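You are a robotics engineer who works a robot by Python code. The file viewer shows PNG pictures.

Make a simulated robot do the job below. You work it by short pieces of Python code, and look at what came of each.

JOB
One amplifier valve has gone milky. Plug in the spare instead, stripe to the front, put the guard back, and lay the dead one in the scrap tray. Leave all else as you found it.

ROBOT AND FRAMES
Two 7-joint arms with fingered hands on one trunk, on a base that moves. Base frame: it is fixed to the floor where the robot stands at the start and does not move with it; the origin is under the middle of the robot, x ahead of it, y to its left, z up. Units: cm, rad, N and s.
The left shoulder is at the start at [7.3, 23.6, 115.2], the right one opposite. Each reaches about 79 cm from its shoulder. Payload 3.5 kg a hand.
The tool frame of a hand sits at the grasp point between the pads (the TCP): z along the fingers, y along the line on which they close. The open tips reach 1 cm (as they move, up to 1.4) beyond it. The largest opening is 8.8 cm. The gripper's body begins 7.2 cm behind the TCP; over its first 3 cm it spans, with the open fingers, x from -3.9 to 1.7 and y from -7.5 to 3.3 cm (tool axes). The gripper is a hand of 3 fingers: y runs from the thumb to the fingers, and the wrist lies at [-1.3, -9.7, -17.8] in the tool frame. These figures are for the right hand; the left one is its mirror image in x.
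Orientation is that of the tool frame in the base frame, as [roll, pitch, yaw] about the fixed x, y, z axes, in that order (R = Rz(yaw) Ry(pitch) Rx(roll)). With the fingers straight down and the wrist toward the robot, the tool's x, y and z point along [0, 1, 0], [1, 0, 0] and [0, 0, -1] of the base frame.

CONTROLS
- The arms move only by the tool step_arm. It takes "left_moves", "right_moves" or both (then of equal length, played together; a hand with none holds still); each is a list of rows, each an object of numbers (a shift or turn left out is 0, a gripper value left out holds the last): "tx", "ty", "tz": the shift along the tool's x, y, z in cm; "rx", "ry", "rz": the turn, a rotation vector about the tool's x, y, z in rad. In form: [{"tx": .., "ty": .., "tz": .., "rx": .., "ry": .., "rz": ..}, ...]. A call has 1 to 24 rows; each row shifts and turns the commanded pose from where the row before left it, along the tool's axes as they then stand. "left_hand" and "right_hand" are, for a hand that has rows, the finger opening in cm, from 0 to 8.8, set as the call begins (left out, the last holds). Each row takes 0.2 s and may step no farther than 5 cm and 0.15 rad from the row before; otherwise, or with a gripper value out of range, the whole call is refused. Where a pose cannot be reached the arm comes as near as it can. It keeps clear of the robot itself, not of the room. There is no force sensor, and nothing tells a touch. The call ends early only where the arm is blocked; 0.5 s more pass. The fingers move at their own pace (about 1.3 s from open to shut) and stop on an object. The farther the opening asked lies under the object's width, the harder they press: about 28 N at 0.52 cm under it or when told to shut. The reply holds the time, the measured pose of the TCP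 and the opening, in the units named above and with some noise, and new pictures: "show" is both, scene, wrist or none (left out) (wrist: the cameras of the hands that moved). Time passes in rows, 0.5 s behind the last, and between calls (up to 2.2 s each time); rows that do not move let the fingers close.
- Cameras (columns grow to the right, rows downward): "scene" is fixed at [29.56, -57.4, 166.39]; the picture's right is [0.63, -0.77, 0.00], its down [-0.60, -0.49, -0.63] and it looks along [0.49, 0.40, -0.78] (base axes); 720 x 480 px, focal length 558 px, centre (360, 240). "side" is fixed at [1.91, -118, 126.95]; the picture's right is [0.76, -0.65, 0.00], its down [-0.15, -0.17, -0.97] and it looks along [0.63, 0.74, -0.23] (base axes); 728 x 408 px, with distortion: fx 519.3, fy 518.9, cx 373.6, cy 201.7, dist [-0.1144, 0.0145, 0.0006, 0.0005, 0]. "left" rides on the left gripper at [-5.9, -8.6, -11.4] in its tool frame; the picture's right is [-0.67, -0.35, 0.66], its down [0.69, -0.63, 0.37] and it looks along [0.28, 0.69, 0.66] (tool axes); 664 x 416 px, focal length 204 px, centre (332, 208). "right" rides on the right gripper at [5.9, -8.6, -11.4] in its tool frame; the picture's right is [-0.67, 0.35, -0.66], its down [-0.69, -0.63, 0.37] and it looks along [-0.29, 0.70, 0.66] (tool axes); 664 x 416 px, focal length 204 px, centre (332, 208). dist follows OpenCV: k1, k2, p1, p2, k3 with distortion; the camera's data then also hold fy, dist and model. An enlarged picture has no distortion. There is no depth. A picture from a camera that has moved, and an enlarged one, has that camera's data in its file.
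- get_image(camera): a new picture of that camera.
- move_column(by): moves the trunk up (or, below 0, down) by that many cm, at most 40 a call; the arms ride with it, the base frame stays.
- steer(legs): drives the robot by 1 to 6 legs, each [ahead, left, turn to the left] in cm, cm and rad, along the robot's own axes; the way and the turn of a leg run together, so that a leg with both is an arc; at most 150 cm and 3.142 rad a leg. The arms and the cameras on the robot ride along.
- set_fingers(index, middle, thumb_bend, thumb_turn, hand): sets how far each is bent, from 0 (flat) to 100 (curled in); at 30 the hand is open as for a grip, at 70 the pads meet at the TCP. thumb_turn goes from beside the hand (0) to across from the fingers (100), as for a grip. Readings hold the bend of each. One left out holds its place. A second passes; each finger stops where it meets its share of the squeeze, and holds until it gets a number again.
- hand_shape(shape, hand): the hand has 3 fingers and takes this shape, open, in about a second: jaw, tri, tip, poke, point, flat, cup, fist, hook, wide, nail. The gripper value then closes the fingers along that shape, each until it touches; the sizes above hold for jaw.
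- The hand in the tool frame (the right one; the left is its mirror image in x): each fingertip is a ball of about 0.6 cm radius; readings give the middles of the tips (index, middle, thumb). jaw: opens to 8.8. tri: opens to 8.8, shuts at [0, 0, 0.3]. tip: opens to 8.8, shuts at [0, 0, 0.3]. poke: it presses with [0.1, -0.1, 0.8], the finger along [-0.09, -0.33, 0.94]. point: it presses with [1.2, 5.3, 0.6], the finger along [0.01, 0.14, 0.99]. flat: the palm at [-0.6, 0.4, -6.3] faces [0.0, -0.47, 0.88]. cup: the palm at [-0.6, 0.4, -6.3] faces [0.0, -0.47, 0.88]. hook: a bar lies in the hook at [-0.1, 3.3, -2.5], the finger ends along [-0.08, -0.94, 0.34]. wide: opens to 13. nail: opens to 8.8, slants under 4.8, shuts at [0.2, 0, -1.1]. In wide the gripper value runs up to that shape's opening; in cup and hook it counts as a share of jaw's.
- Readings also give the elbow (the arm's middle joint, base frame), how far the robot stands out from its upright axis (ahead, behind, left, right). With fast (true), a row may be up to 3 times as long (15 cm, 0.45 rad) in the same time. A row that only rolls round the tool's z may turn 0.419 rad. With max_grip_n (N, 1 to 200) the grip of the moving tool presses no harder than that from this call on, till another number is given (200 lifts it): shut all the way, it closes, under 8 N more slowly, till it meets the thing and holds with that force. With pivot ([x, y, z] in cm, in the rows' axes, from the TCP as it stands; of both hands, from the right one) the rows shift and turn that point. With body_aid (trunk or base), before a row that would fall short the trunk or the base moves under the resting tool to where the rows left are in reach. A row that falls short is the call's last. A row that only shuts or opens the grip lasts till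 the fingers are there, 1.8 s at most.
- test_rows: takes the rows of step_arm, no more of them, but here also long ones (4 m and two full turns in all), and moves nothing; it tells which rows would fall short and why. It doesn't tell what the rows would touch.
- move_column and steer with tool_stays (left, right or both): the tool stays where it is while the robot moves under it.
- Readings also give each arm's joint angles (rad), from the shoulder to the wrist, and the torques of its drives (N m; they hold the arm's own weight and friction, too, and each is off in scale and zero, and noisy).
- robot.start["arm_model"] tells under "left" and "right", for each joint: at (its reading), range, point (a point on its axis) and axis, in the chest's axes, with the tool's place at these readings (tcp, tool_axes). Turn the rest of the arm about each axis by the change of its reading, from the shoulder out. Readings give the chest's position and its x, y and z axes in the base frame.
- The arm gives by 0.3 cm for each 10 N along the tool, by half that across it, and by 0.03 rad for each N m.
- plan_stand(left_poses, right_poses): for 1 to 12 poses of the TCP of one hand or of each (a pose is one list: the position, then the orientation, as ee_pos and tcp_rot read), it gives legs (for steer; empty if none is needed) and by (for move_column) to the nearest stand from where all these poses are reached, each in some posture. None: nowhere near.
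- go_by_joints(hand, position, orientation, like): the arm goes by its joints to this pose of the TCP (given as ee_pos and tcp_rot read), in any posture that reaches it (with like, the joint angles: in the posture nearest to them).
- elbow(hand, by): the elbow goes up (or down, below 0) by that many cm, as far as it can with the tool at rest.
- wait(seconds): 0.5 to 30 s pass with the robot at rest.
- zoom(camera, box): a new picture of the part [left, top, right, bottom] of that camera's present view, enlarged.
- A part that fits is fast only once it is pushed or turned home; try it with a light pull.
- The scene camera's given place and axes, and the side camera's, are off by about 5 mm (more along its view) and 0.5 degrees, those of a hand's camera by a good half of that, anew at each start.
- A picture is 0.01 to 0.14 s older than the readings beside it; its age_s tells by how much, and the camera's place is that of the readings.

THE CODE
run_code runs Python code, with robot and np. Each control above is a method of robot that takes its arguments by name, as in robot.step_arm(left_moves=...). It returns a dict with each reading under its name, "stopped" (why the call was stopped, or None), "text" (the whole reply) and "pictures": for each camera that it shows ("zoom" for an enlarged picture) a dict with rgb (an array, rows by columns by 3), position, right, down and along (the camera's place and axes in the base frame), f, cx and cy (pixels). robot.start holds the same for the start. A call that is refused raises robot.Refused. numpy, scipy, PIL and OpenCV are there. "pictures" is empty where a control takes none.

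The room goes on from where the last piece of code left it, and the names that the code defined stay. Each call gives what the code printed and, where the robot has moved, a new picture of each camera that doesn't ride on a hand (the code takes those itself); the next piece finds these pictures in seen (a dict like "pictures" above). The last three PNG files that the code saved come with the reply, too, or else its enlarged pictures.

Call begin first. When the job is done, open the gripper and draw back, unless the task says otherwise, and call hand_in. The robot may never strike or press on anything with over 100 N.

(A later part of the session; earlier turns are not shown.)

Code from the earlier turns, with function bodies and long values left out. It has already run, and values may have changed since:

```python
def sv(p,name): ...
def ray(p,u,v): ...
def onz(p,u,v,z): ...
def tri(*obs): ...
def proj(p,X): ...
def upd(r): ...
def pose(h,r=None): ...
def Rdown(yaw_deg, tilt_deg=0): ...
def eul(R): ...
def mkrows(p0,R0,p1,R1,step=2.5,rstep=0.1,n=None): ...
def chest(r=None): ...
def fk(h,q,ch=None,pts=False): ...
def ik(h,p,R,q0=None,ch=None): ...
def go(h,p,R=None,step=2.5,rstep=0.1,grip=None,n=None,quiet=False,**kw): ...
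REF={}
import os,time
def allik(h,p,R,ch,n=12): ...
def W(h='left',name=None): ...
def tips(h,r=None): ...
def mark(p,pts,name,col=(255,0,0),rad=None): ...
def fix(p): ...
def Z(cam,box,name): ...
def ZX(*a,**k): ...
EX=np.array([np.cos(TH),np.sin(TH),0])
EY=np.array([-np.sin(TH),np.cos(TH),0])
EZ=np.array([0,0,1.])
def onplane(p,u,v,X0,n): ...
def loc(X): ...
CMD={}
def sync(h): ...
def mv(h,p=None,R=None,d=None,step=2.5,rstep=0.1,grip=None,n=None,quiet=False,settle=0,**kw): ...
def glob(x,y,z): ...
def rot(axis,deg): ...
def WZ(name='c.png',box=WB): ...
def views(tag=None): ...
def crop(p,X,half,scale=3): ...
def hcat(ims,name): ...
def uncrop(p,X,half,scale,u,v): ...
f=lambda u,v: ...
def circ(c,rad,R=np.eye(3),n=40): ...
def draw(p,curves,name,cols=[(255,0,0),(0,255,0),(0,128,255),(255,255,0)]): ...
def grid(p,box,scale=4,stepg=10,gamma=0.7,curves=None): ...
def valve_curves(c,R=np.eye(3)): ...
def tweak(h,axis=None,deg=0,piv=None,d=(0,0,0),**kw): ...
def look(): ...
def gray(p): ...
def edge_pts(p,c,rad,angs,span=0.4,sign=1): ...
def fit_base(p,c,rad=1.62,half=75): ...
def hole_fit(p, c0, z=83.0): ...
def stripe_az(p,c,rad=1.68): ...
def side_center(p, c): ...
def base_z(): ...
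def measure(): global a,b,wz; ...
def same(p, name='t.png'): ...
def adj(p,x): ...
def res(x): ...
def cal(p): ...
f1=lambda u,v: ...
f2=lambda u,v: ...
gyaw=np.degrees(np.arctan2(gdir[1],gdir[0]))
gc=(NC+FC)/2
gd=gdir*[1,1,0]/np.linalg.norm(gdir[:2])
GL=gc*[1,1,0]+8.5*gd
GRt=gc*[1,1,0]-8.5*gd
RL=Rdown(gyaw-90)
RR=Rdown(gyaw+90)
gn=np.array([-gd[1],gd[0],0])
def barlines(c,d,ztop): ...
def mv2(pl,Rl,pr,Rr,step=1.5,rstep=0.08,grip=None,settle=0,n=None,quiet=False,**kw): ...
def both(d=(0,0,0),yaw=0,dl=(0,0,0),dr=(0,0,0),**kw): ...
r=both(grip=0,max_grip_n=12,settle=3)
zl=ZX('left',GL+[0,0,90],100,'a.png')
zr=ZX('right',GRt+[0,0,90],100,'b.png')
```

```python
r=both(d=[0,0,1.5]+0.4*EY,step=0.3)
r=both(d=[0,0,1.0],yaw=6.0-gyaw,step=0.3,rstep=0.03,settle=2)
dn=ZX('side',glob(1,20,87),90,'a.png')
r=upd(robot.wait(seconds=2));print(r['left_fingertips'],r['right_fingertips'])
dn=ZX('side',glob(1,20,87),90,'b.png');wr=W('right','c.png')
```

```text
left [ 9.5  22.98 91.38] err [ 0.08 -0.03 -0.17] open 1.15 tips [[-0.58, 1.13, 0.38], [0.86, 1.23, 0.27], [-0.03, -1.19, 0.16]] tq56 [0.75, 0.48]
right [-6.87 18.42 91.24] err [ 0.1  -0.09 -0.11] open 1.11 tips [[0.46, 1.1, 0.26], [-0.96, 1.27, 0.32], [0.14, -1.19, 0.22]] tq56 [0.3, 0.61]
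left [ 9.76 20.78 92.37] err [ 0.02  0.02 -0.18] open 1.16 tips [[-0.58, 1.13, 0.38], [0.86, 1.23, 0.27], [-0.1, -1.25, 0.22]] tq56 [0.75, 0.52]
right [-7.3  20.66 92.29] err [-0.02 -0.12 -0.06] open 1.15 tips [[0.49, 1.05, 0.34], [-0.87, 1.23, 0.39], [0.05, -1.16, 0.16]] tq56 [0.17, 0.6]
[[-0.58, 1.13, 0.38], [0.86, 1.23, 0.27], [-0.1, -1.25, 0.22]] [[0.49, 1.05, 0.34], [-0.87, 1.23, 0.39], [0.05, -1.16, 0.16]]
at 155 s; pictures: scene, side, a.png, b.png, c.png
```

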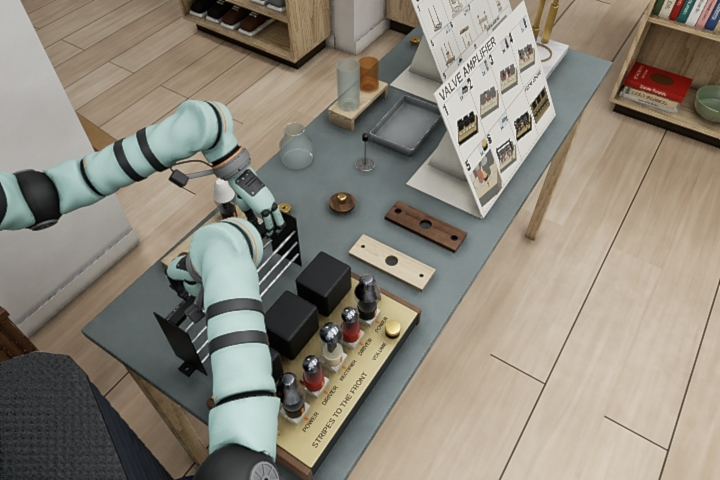

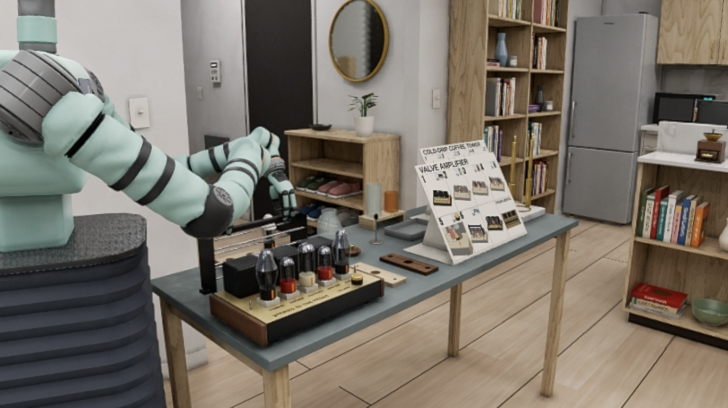

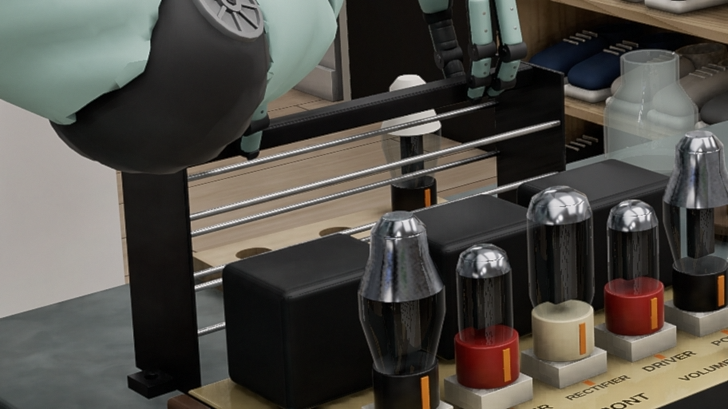

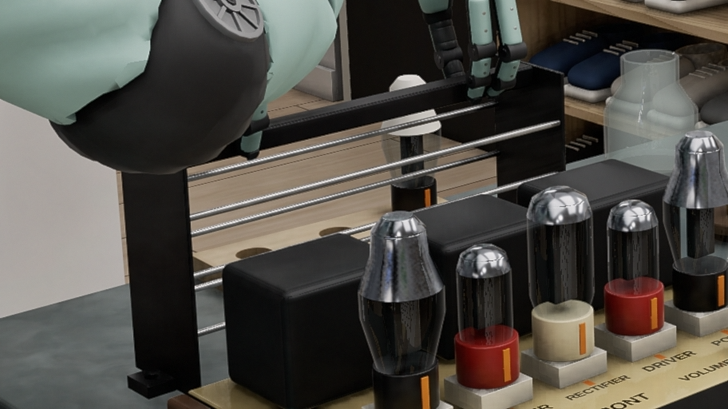

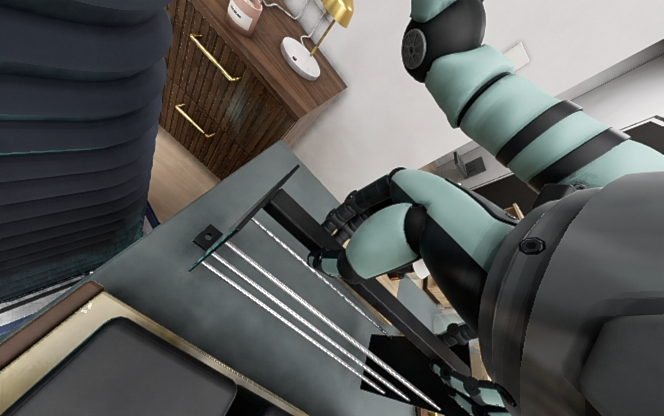

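```python
r=both(d=[0,0,18.0],step=1.3,settle=1)
c=(CMD['left'][0]+CMD['right'][0])/2
r=both(d=glob(0.1,0.0,c[2])-c,step=1.3,settle=2);print(r['right_elbow'],r['right_joint angles'],r['left_joint angles'])
dn=Z('side',[180,130,420,330],'a.png');wl=W('left','b.png');wr=W('right','c.png')
```

```text
left [  9.74  20.79 110.53] err [ 0.    0.02 -0.02] open 1.16 tips [[-0.58, 1.13, 0.38], [0.86, 1.23, 0.27], [-0.1, -1.25, 0.22]] tq56 [0.66, 0.73]
right [ -7.34  20.68 110.4 ] err [-0.06 -0.1   0.05] open 1.14 tips [[0.49, 1.05, 0.34], [-0.87, 1.23, 0.39], [-0.08, -1.26, 0.26]] tq56 [-0.06, 0.53]
left [ 8.4500e+00 -8.0000e-02  1.1039e+02] err [-0.14 -0.1  -0.16] open 1.16 tips [[-0.58, 1.13, 0.38], [0.86, 1.23, 0.27], [-0.1, -1.25, 0.22]] tq56 [0.61, 0.63]
right [ -8.44  -0.19 110.36] err [-0.02 -0.19  0.01] open 1.23 tips [[0.4, 1.19, 0.28], [-0.87, 1.23, 0.39], [0.03, -1.16, 0.24]] tq56 [0.05, 0.55]
[33.92, -53.84, 116.41] [1.119, 0.62, -0.66, 1.714, 2.363, -1.936, -0.138] [1.175, 0.382, -0.454, 1.29, 1.702, -1.799, 0.18]
at 162 s; pictures: scene, side, a.png, b.png, c.png
```

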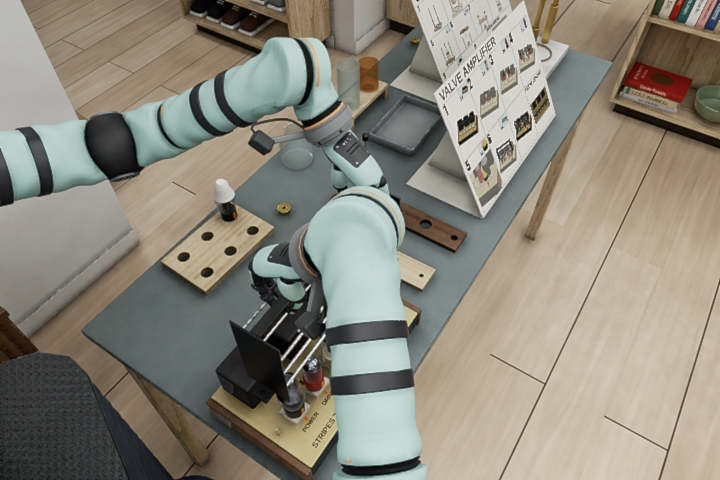

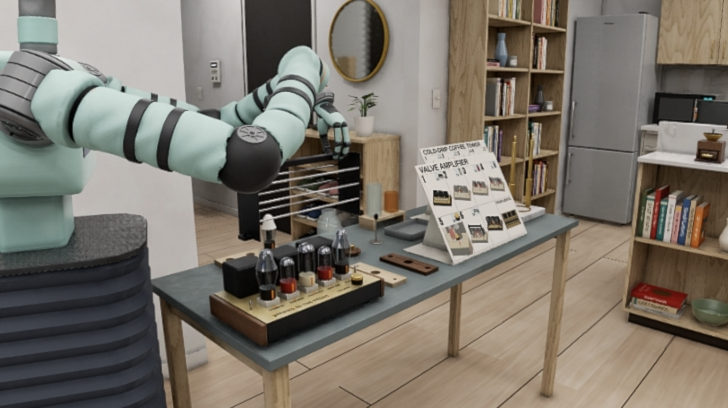

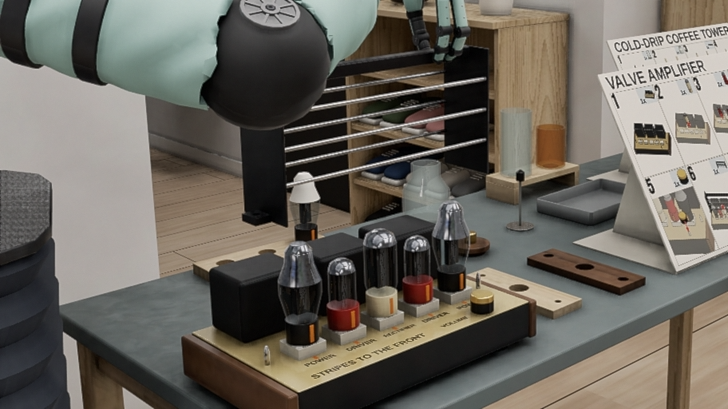

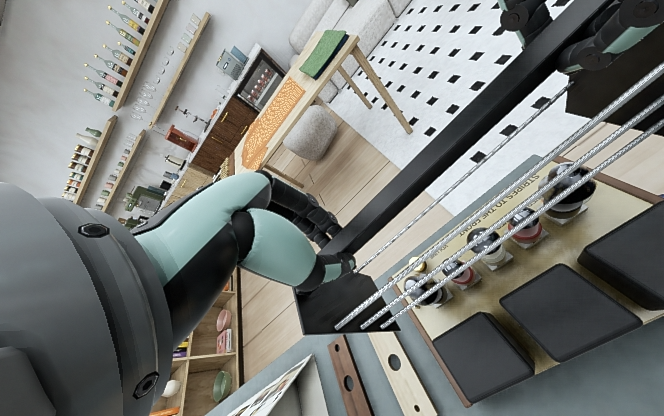

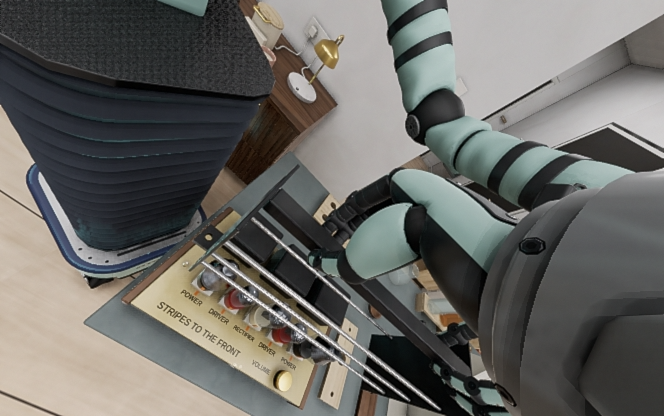

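```python
def guard_curves(dz,dx=0,dy=0):
    out=[]
    for sx in(-1,1):
        x=0.03+sx*13.6+dx
        out.append([glob(x,y+dy,z+dz) for y,z in[(-3.55,81.8),(3.55,81.8),(3.55,96.0),(-3.55,96.0),(-3.55,81.8)]])
    for sx in(-1,1): out.append(circ(glob(0.05+sx*14.75+dx,dy,82.6+dz),0.42))
    return out
dz=(pose('left')[0][2]+pose('right')[0][2])/2-95.5;print(dz)
d1=Z('side',[220,150,380,330],'t.png');s1=cal(Z('scene',[200,300,350,450],'t.png'));os.remove('t.png')
hcat([draw(REF['amp_sd'],guard_curves(0),None).crop((170,0,580,330)),draw(cal(REF['foot_sc']),guard_curves(0),None).crop((100,0,460,430))],'a.png')
hcat([draw(d1,guard_curves(dz),None).crop((150,0,600,408)),draw(s1,guard_curves(dz),None).crop((150,0,520,480))],'b.png')
l1=WZ('t.png',box=[280,250,440,350]);r1=robot.zoom(camera='right',box=[170,150,330,290])['pictures']['zoom'];os.remove('t.png')
hcat([draw(l1,guard_curves(dz),None),draw(r1,guard_curves(dz),None).crop((100,0,560,416))],'c.png')
```

```text
14.875
at 162 s; pictures: a.png, b.png, c.png
```

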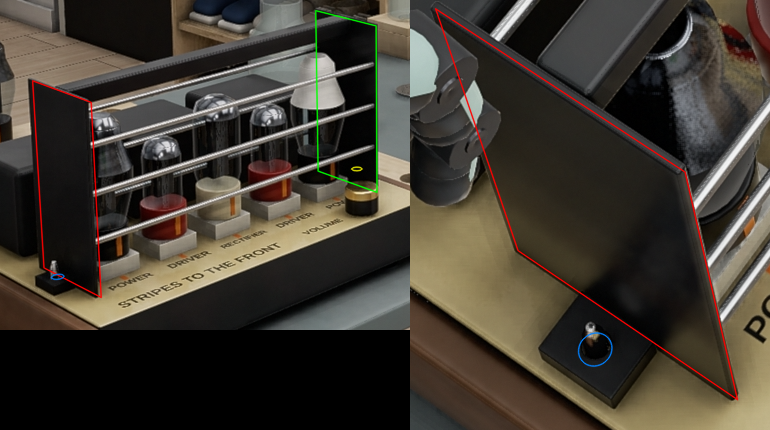

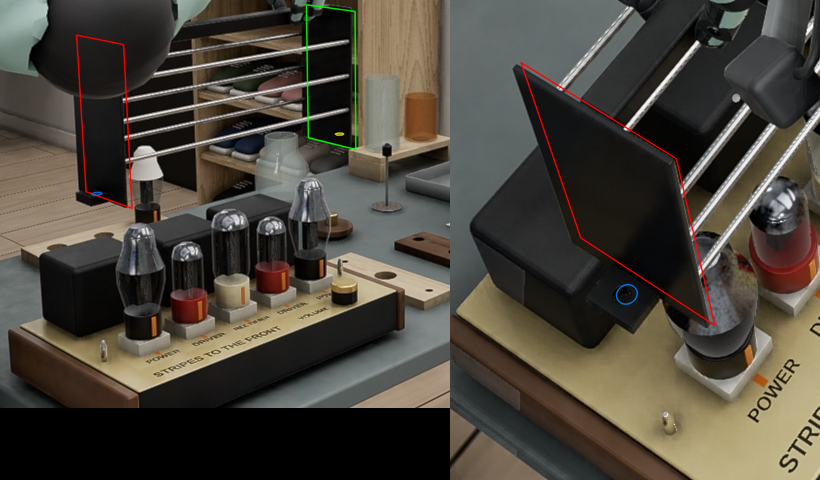

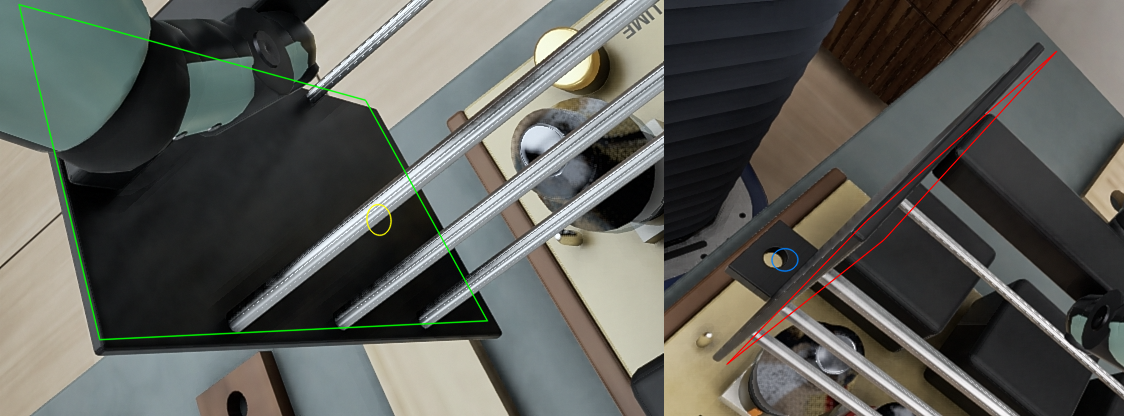

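```python
r=both(d=0.25*EX,yaw=-0.5,step=0.2)
r=both(d=[0,0,-6.0]-0.05*EY,step=0.8,settle=1)
def gview():
    global d1,s1,l1,r1,dz
    dz=(pose('left')[0][2]+pose('right')[0][2])/2-95.5;print('dz',dz)
    d1=Z('side',[215,190,385,330],'t.png');s1=cal(Z('scene',[200,330,350,450],'t.png'))
    l1=WZ('t.png',box=[280,250,440,350]);r1=robot.zoom(camera='right',box=[170,150,330,290])['pictures']['zoom'];os.remove('t.png')
    hcat([draw(d1,guard_curves(dz),None).crop((120,0,630,408)),draw(s1,guard_curves(dz),None).crop((150,0,560,480))],'b.png')
    hcat([draw(l1,guard_curves(dz),None),draw(r1,guard_curves(dz),None).crop((100,0,560,416))],'c.png')
gview()
```

```text
left [  8.74  -0.29 110.47] err [-0.09 -0.23 -0.08] open 1.16 tips [[-0.58, 1.13, 0.38], [0.86, 1.23, 0.27], [-0.1, -1.25, 0.22]] tq56 [0.88, 0.63]
right [ -8.28  -0.23 110.33] err [-0.1  -0.31 -0.02] open 1.23 tips [[0.4, 1.19, 0.28], [-0.87, 1.23, 0.39], [0.03, -1.16, 0.24]] tq56 [-0.08, 0.64]
left [  8.75  -0.24 104.55] err [-0.08 -0.12  0.  ] open 1.14 tips [[-0.58, 1.13, 0.38], [0.96, 1.12, 0.23], [-0.1, -1.25, 0.22]] tq56 [0.74, 0.54]
right [ -8.12  -0.12 104.44] err [ 0.05 -0.14  0.09] open 1.24 tips [[0.4, 1.19, 0.28], [-0.87, 1.23, 0.39], [0.06, -1.2, 0.21]] tq56 [0.17, 0.61]
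dz 8.995000000000005
at 165 s; pictures: scene, side, b.png, c.png
```

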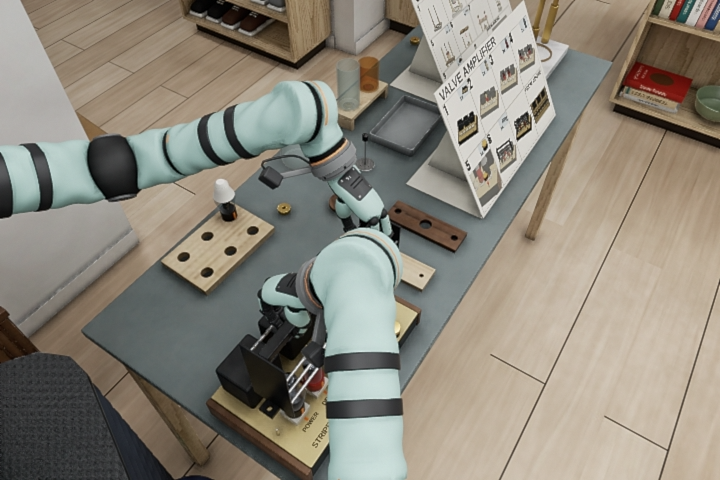

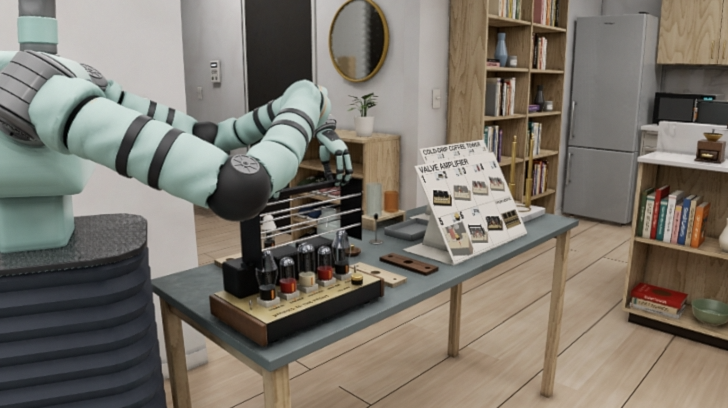

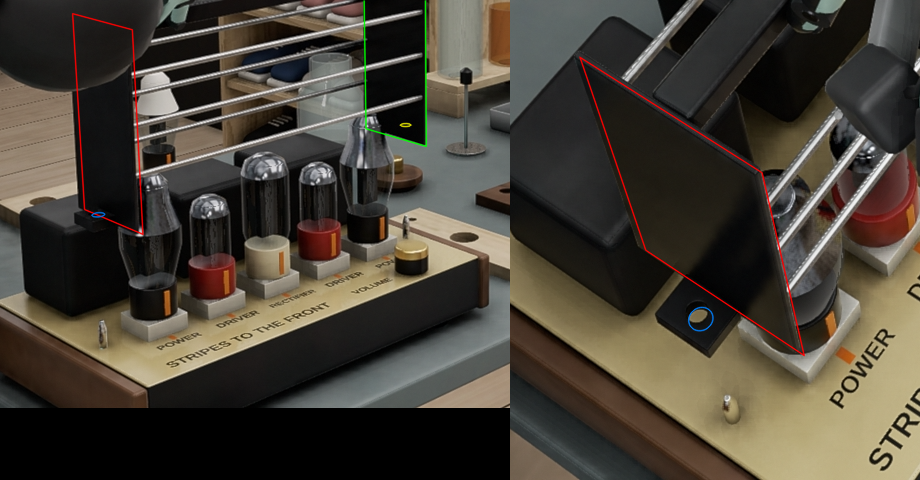

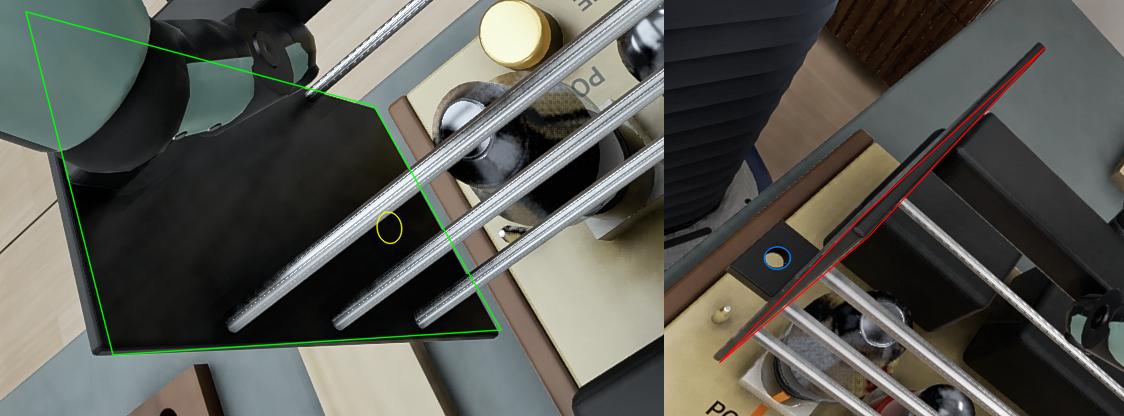

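```python
r=both(d=[0,0,-6.5],step=0.7,settle=2);print(r['right_elbow'])
gview()
fs=Z('side',[205,255,326,323],'t.png');fc=cal(Z('scene',[230,375,350,455],'t.png'));os.remove('t.png')
hcat([grid(fs,[220,190,380,350],3),grid(fc,[200,240,360,400],3)],'a.png')
```

```text
left [ 8.95 -0.18 97.98] err [ 0.11 -0.04 -0.07] open 1.12 tips [[-0.58, 1.13, 0.38], [0.84, 1.07, 0.3], [-0.08, -1.26, 0.18]] tq56 [0.65, 0.52]
right [-8.16 -0.12 97.87] err [ 0.01 -0.14  0.02] open 1.24 tips [[0.4, 1.19, 0.28], [-0.87, 1.23, 0.39], [0.0, -1.28, 0.21]] tq56 [0.21, 0.62]
[30.4, -51.9, 108.75]
dz 2.4250000000000114
at 168 s; pictures: scene, side, b.png, c.png, a.png
```

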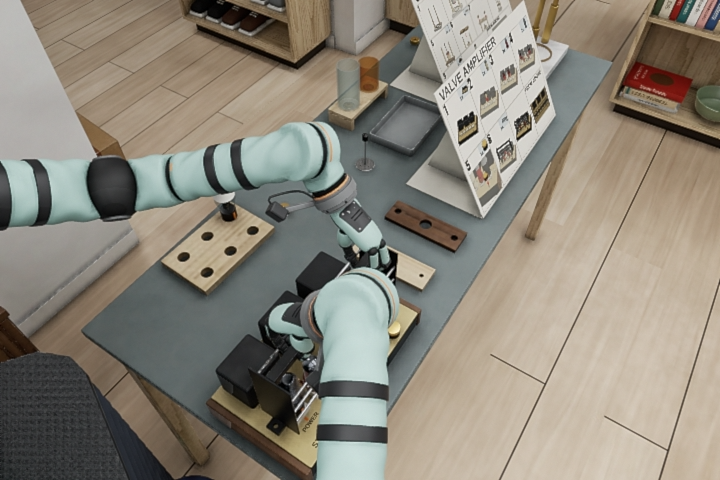

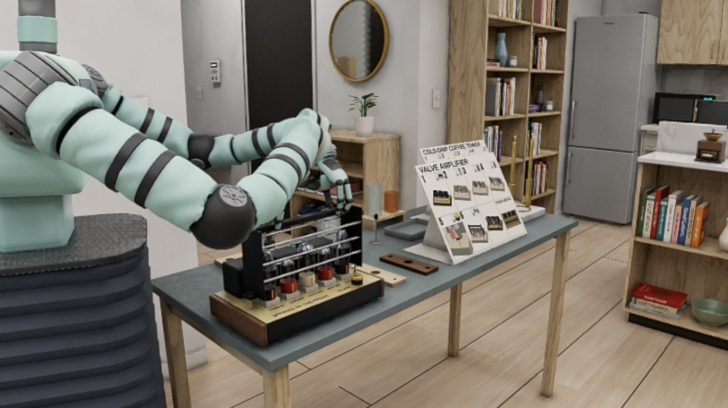

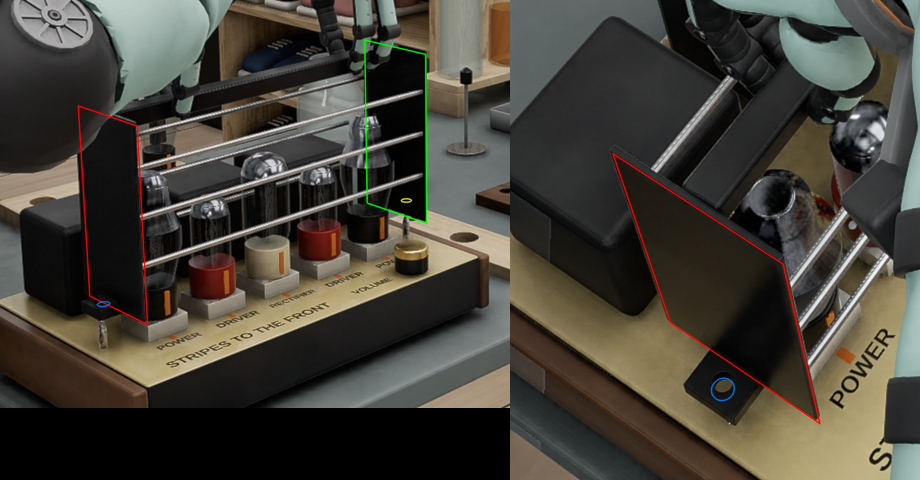

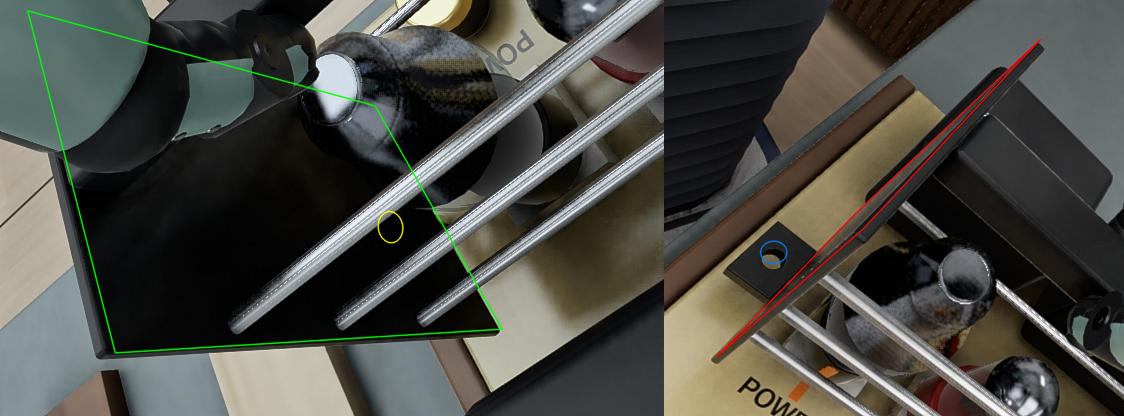

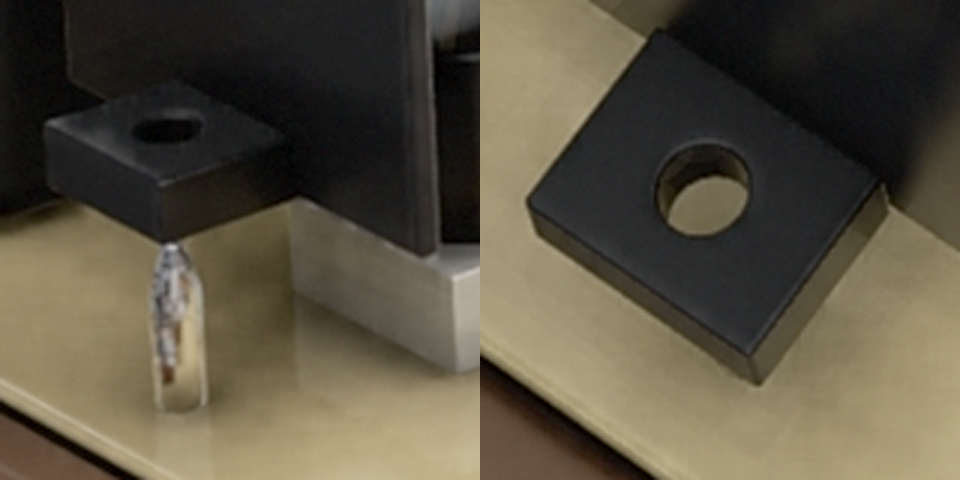

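```python
for i in range(4):
    r=both(d=[0,0,-0.4],step=0.13)
    if max(pose(h)[0][2]-CMD[h][0][2] for h in('left','right'))>0.25: break
gview()
fs=Z('side',[205,255,326,323],'t.png');fc=cal(Z('scene',[230,375,350,455],'t.png'));ff=ZX('side',glob(13,0,84),60.6);os.remove('t.png')
hcat([grid(fs,[220,190,380,350],2),grid(fc,[200,240,360,400],2),grid(ff,[300,120,460,280],2)],'a.png')
```

```text
left [ 8.76 -0.21 97.7 ] err [-0.08 -0.09  0.05] open 1.12 tips [[-0.58, 1.13, 0.38], [0.84, 1.07, 0.3], [-0.07, -1.27, 0.1]] tq56 [0.52, 0.61]
right [-8.18 -0.14 97.55] err [-0.01 -0.16  0.1 ] open 1.24 tips [[0.4, 1.19, 0.28], [-0.87, 1.23, 0.39], [0.0, -1.28, 0.21]] tq56 [0.33, 0.64]
left [8.760e+00 2.000e-02 9.723e+01] err [-0.1   0.14 -0.02] open 1.22 tips [[-0.58, 1.13, 0.38], [0.84, 1.07, 0.3], [0.04, -1.36, 0.25]] tq56 [0.34, 0.46]
right [-8.200e+00  1.000e-02  9.716e+01] err [-0.05 -0.02  0.11] open 1.24 tips [[0.4, 1.19, 0.28], [-0.87, 1.23, 0.39], [0.0, -1.28, 0.21]] tq56 [0.36, 0.58]
left [ 8.67 -0.13 96.8 ] err [-0.17 -0.02 -0.05] open 1.23 tips [[-0.58, 1.13, 0.38], [0.84, 1.07, 0.3], [-0.03, -1.19, 0.15]] tq56 [0.21, 0.27]
right [-8.270e+00 -5.000e-02  9.663e+01] err [-0.11 -0.08 -0.02] open 1.19 tips [[0.4, 1.19, 0.28], [-0.87, 1.23, 0.39], [0.0, -1.28, 0.21]] tq56 [0.2, 0.39]
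left [ 8.75 -0.21 96.33] err [-0.09 -0.09 -0.12] open 1.23 tips [[-0.58, 1.13, 0.38], [0.84, 1.07, 0.3], [-0.03, -1.19, 0.15]] tq56 [0.33, 0.27]
right [-8.24 -0.17 96.26] err [-0.07 -0.2   0.01] open 1.2 tips [[0.4, 1.19, 0.28], [-0.87, 1.23, 0.39], [-0.08, -1.08, 0.26]] tq56 [0.11, 0.44]
dz 0.7950000000000017
at 173 s; pictures: scene, side, b.png, c.png, a.png
```

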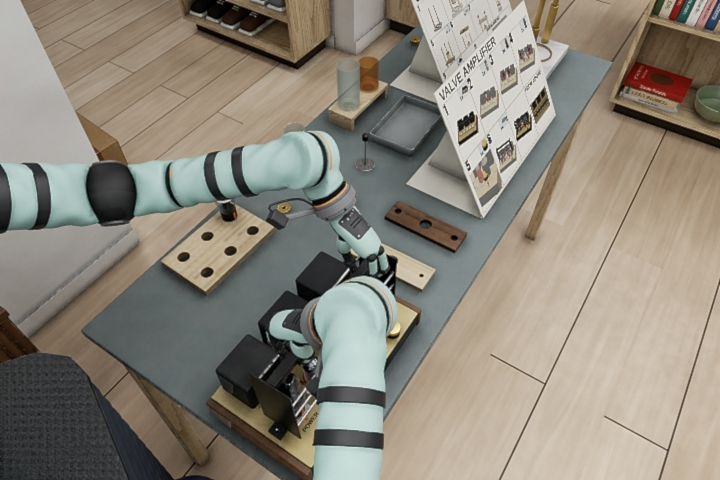

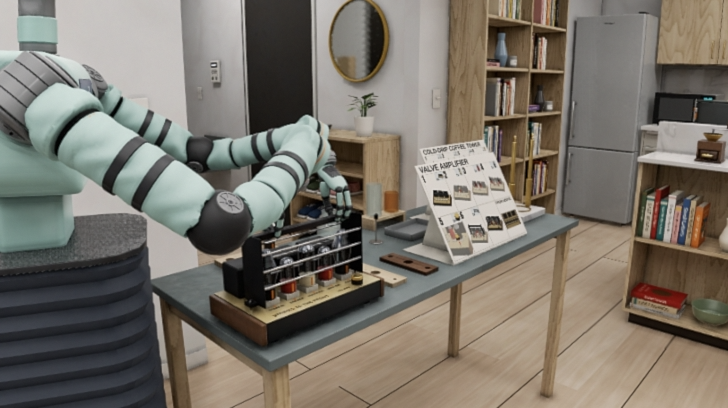

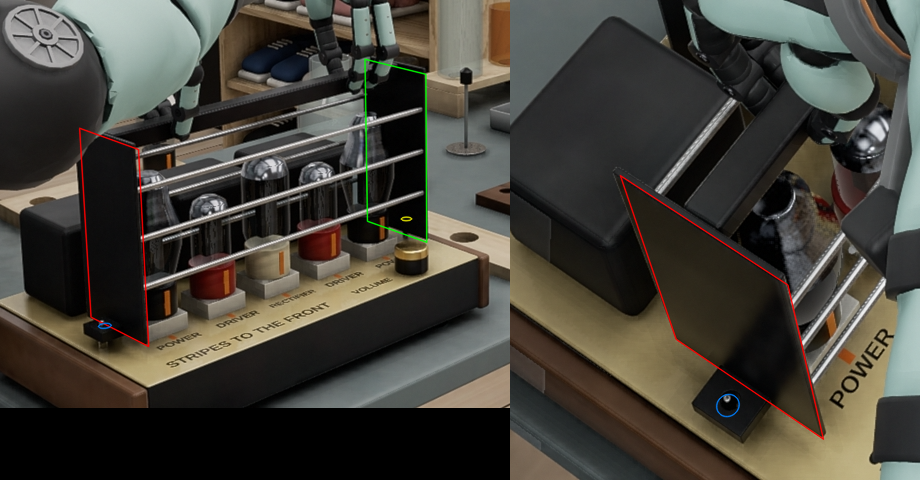

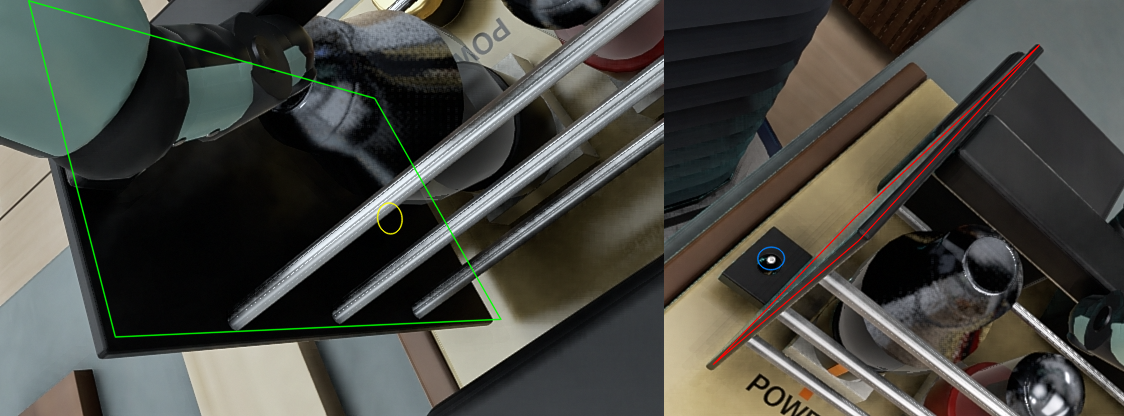

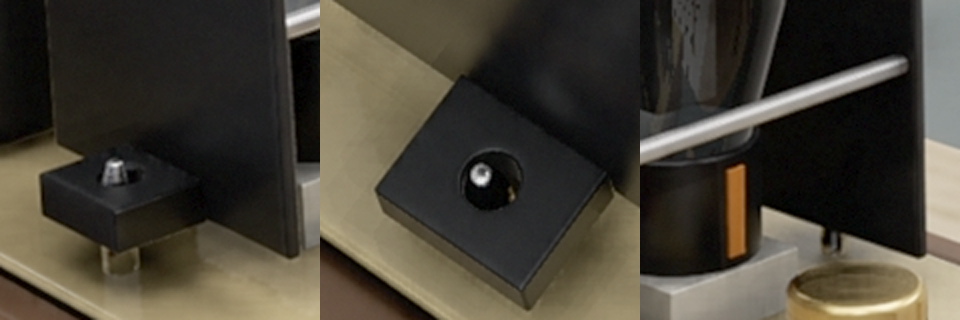

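```python
for i in range(5):
    r=both(d=[0,0,-0.25],step=0.125)
    if min(pose(h)[0][2]-CMD[h][0][2] for h in('left','right'))>0.17: break
fs=Z('side',[205,255,326,323],'t.png');vs=Z('side',[280,220,401,288],'t.png');os.remove('t.png')
hcat([grid(fs,[220,220,380,370],3),grid(REF['foot_sd'],[220,220,380,370],3)],'a.png')
hcat([grid(vs,[400,40,560,340],2),grid(REF['valve_sd'],[400,40,560,340],2)],'b.png')
```

```text
left [ 8.780e+00 -7.000e-02  9.617e+01] err [-0.07  0.05 -0.03] open 1.22 tips [[-0.58, 1.13, 0.38], [1.01, 1.13, 0.34], [0.02, -1.29, 0.21]] tq56 [-0.06, 0.32]
right [-8.270e+00 -7.000e-02  9.598e+01] err [-0.11 -0.1  -0.02] open 1.22 tips [[0.4, 1.19, 0.28], [-0.87, 1.23, 0.39], [-0.08, -1.08, 0.26]] tq56 [0.31, 0.33]
left [ 8.740e+00 -8.000e-02  9.601e+01] err [-0.11  0.03  0.06] open 1.22 tips [[-0.58, 1.13, 0.38], [1.01, 1.13, 0.34], [0.02, -1.29, 0.21]] tq56 [0.12, 0.45]
right [-8.190e+00 -1.000e-02  9.569e+01] err [-0.03 -0.04 -0.06] open 1.1 tips [[0.54, 1.18, 0.4], [-0.87, 1.23, 0.39], [0.0, -1.16, 0.2]] tq56 [0.18, 0.32]
left [ 8.710e+00 -9.000e-02  9.573e+01] err [-0.14  0.02  0.03] open 1.18 tips [[-0.58, 1.13, 0.38], [1.01, 1.13, 0.34], [0.02, -1.29, 0.21]] tq56 [-0.04, 0.5]
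right [-8.220e+00  1.000e-02  9.566e+01] err [-0.07 -0.02  0.16] open 1.07 tips [[0.54, 1.18, 0.4], [-0.88, 1.18, 0.37], [-0.01, -1.11, 0.21]] tq56 [0.22, 0.31]
left [ 8.61e+00 -9.00e-02  9.56e+01] err [-0.24  0.01  0.15] open 1.18 tips [[-0.58, 1.13, 0.38], [1.01, 1.13, 0.34], [-0.07, -1.15, 0.22]] tq56 [-0.32, 0.28]
right [-8.200e+00  1.000e-02  9.551e+01] err [-0.05 -0.02  0.26] open 1.07 tips [[0.54, 1.18, 0.4], [-0.88, 1.18, 0.37], [-0.01, -1.11, 0.21]] tq56 [0.27, 0.1]
left [ 8.71 -0.15 95.36] err [-0.13 -0.04  0.16] open 1.27 tips [[-0.58, 1.13, 0.38], [1.01, 1.13, 0.34], [-0.07, -1.15, 0.22]] tq56 [-0.3, -0.37]
right [-8.22 -0.15 95.31] err [-0.05 -0.18  0.31] open 1.07 tips [[0.54, 1.18, 0.4], [-0.82, 1.21, 0.28], [-0.01, -1.17, 0.17]] tq56 [0.08, -0.14]
at 176 s; pictures: scene, side, a.png, b.png
```

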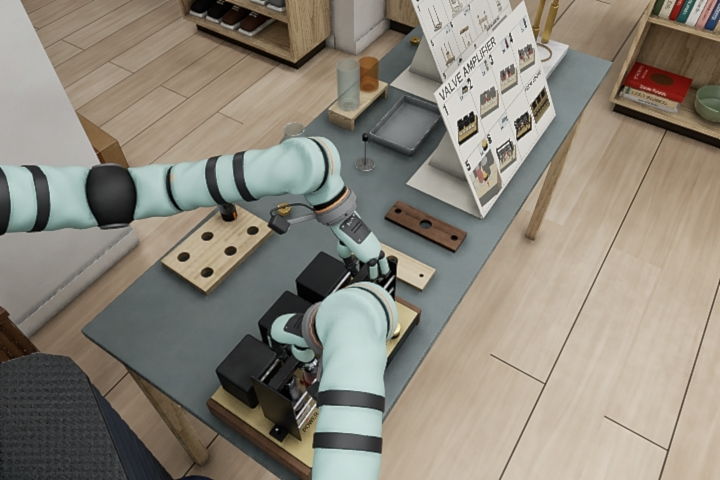

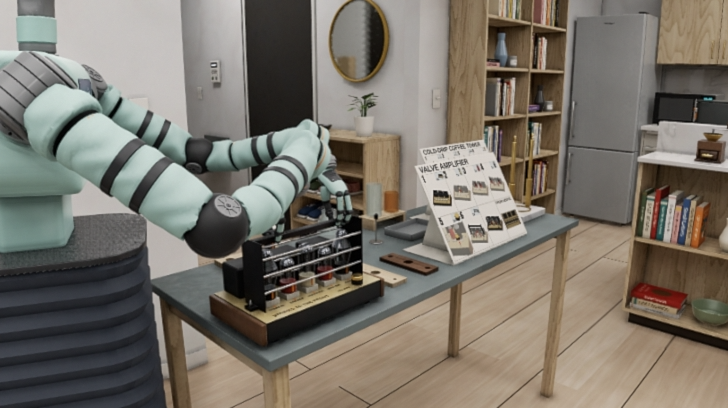

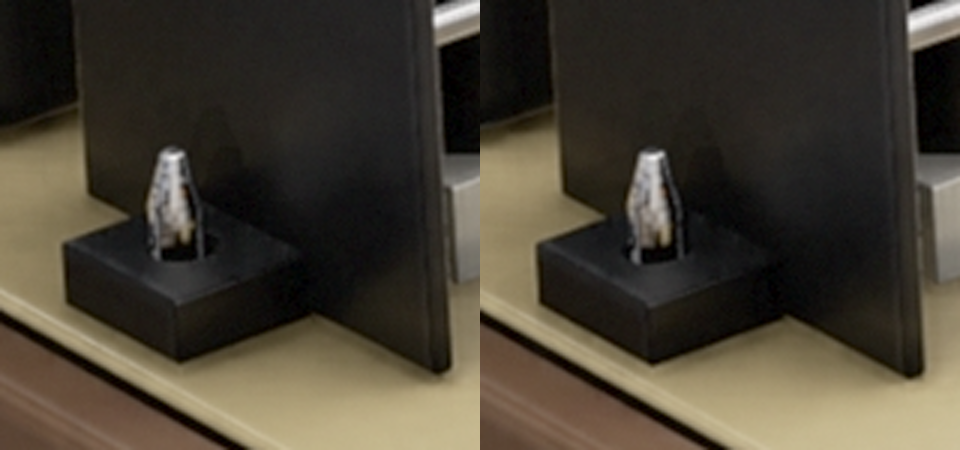

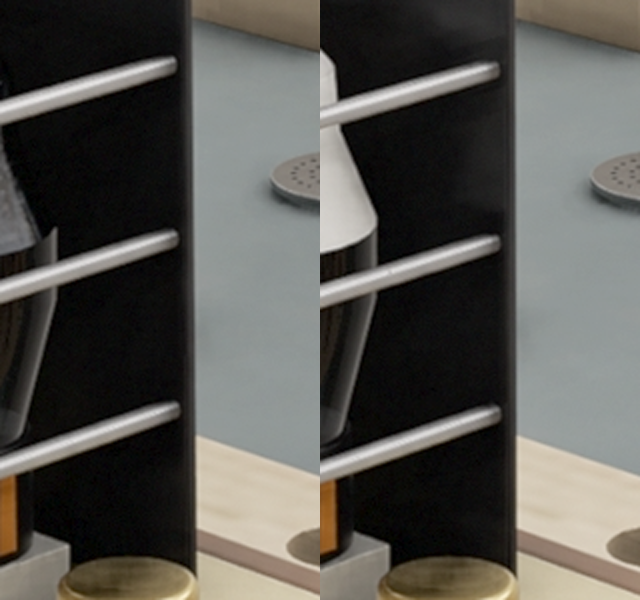

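```python
r=both(dl=[0,0,-0.2],dr=[0,0,-0.05],step=0.1)
r=both(d=[0,0,0.3],step=0.15)
r=both(grip=0,max_grip_n=4,settle=1,quiet=True)
r=both(grip=3.6,settle=3)
r=both(d=[0,0,9],step=1.0)
fs=Z('side',[205,255,326,323],'t.png');vs=Z('side',[280,220,401,288],'t.png');os.remove('t.png')
hcat([grid(fs,[220,220,380,370],3),grid(REF['foot_sd'],[220,220,380,370],3)],'a.png')
hcat([grid(vs,[300,0,560,400],2),grid(REF['valve_sd'],[300,0,560,400],2)],'b.png')
```

```text
left [ 8.77 -0.22 95.23] err [-0.07 -0.1   0.23] open 1.28 tips [[-0.58, 1.13, 0.38], [1.01, 1.13, 0.34], [-0.07, -1.15, 0.22]] tq56 [-0.45, -0.6]
right [-8.23 -0.12 95.3 ] err [-0.06 -0.15  0.35] open 1.07 tips [[0.56, 1.13, 0.41], [-0.82, 1.21, 0.28], [0.15, -1.18, 0.25]] tq56 [0.35, 0.09]
left [ 8.69 -0.14 95.44] err [-0.15 -0.03  0.14] open 1.28 tips [[-0.58, 1.13, 0.38], [1.01, 1.13, 0.34], [-0.07, -1.15, 0.22]] tq56 [-0.17, -0.02]
right [-8.180e+00  3.000e-02  9.547e+01] err [-0.03 -0.    0.22] open 1.06 tips [[0.56, 1.13, 0.41], [-0.82, 1.21, 0.28], [0.15, -1.18, 0.25]] tq56 [0.43, 0.47]
left [ 8.79e+00 -2.00e-02  9.54e+01] err [-0.07  0.1   0.1 ] open 3.55 tips [[-0.5, 2.38, 0.3], [1.06, 2.43, 0.3], [-0.01, -2.46, 0.22]] tq56 [0.21, 0.38]
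right [-8.330e+00  6.000e-02  9.538e+01] err [-0.18  0.02  0.13] open 3.43 tips [[0.58, 2.33, 0.31], [-0.9, 2.38, 0.43], [-0.03, -2.54, 0.29]] tq56 [0.29, 0.35]
left [ 8.830e+00 -8.000e-02  1.043e+02] err [-0.02  0.04  0.  ] open 3.55 tips [[-0.5, 2.38, 0.3], [1.06, 2.43, 0.3], [-0.01, -2.46, 0.22]] tq56 [0.18, 0.38]
right [-8.1800e+00  1.0000e-02  1.0425e+02] err [-0.03 -0.02  0.  ] open 3.43 tips [[0.58, 2.33, 0.31], [-0.9, 2.38, 0.43], [-0.03, -2.54, 0.29]] tq56 [0.29, 0.41]
at 183 s; pictures: scene, side, a.png, b.png
```

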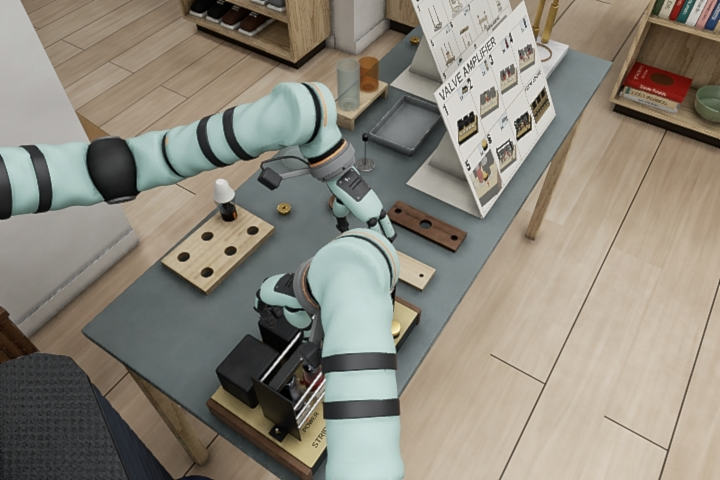

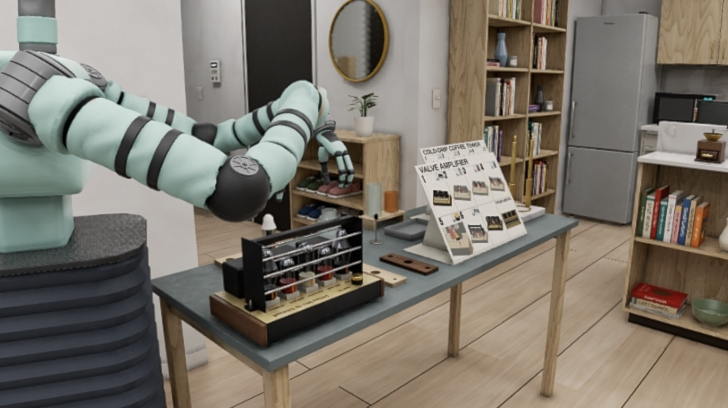

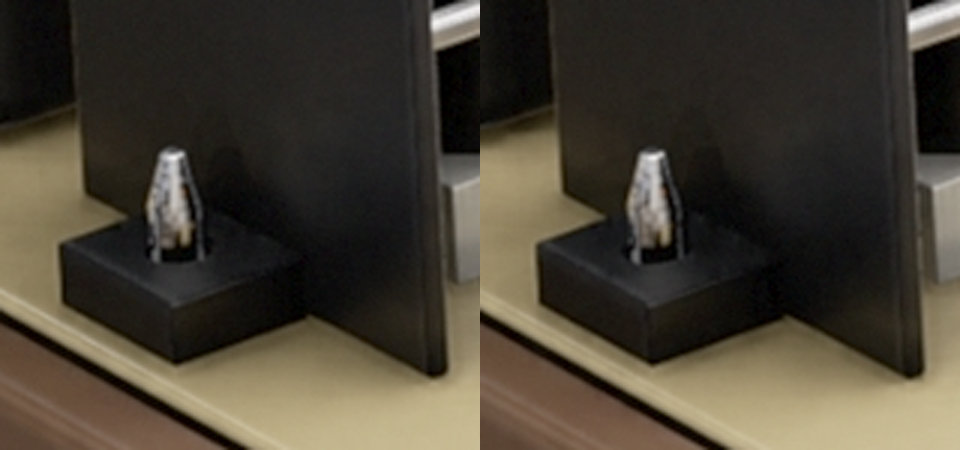

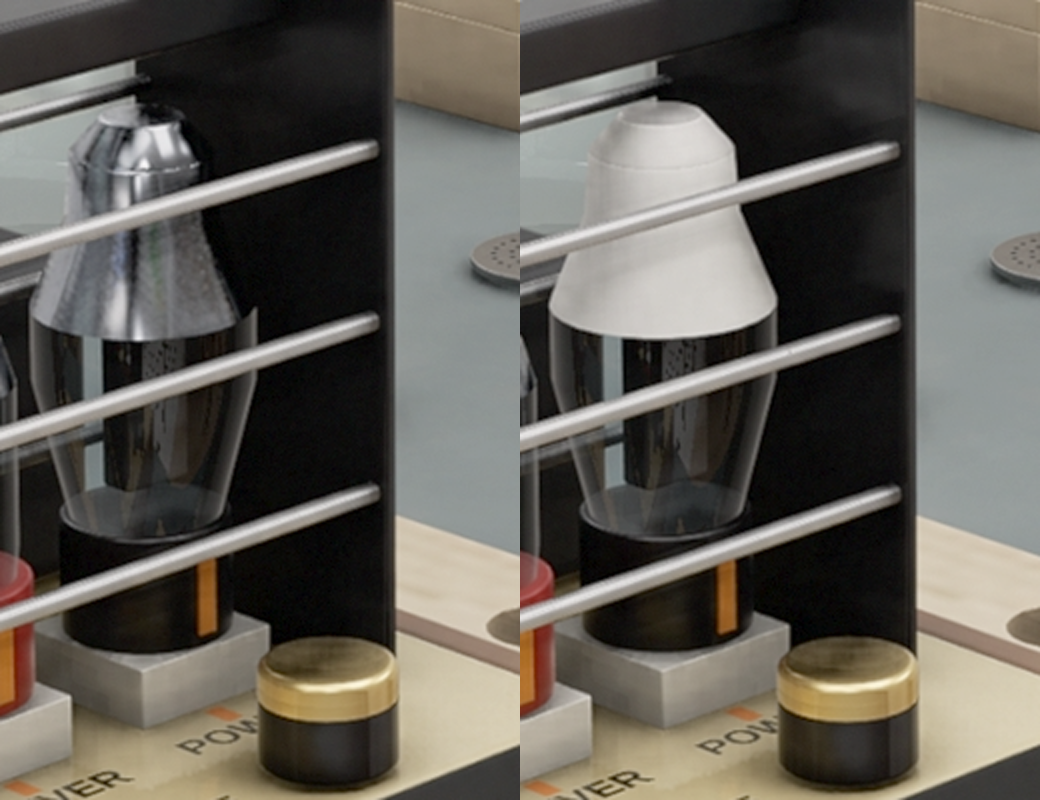

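```python
r=mv('right',[44,-38,113],step=2)
r=upd(robot.go_by_joints(hand='right',position=[38.8,-54,119.9],orientation=[-3.14,0,1.274],like=[-0.003,1.792,0.476,2.313,1.986,-1.525,1.316]));print(r['stopped'],pose('right')[0]);sync('right')
r=mv('left',glob(12,25,108),step=2,grip=6.5)
T1=cal(Z('scene',[320,50,460,180],'a.png'));T2=Z('side',[350,175,450,255],'b.png')
Sc=cal(REF['scene']);Sd=REF['side']
for n_,s_,d_ in [('card top near',(434,94),(415,166)),('card top far',(525,2),(493,152)),('card bot near',(482,218),(454,264)),('card bot far',(556,116),(527,234)),('card foot back',(407,184),(404,249))]:
    X,e=tri((Sc,*s_),(Sd,*d_));print(n_,loc(X),e)
for n_,s_,d_ in [('tray near back',(288,305),(286,270)),('tray near front',(440,368),(422,305)),('tray far back',(414,169),(447,218)),('plunger top',(268,313),(242,200)),('plunger foot',(267,422),(242,340)),('cyl top',(205,52),(231,45)),('amber top',(282,43),(320,87)),('stand near front',(223,258),(233,231)),('stand far front',(352,124),(391,184)),('card2 foot',(360,132),(410,218))]:
    X,e=tri((T1,*s_),(T2,*d_));print(n_,loc(X),e)
print('jar top',loc(tri((Sc,294,129),(Sd,329,208))[0]))
print('card2 top near',loc(onplane(Sd,420,149,glob(0,27,0),EY)))
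```

```text
right at [ 43.93 -38.01 113.15] err [-0.07 -0.01  0.15] rot err [-0.2  0.1 -0.4] open 3.43 tq [17.32, 7.26, 6.29, 0.78, 0.29, 0.34, 0.03]
None [ 38.83 -54.1  119.89]
left at [ 69.46  -0.81 108.03] err [-0.21  0.02  0.03] rot err [-0.1 -0.4  0. ] open 6.54 tq [12.49, 6.23, 4.27, 2.95, 0.16, 0.25, 0.08]
card top near [ 47.38   8.59 102.83] [0.14, 0.14]
card top far [ 88.44   7.39 103.06] [0.1, 0.1]
card bot near [47.41 -6.1  76.68] [0.13, 0.13]
card bot far [89.45 -6.98 76.46] [0.02, 0.02]
card foot back [47.48 12.46 76.85] [0.2, 0.2]
tray near back [55.89 27.78 78.78] [0.01, 0.01]
tray near front [56.1  16.45 78.69] [0.05, 0.05]
tray far back [72.84 28.02 78.95] [0.08, 0.08]
plunger top [47.57 24.   85.75] [0.07, 0.07]
plunger foot [47.8  24.18 76.61] [0.04, 0.04]
cyl top [60.29 36.96 91.93] [0.03, 0.03]
amber top [69.44 36.94 87.59] [0.02, 0.02]
stand near front [55.97 32.79 80.44] [0.11, 0.11]
stand far front [73.05 33.31 80.47] [0.04, 0.04]
card2 foot [77.01 34.81 76.89] [0.08, 0.08]
jar top [39.62 37.44 86.88]
card2 top near [ 72.95  27.   103.75]
at 190 s; pictures: scene, side, a.png, b.png
```

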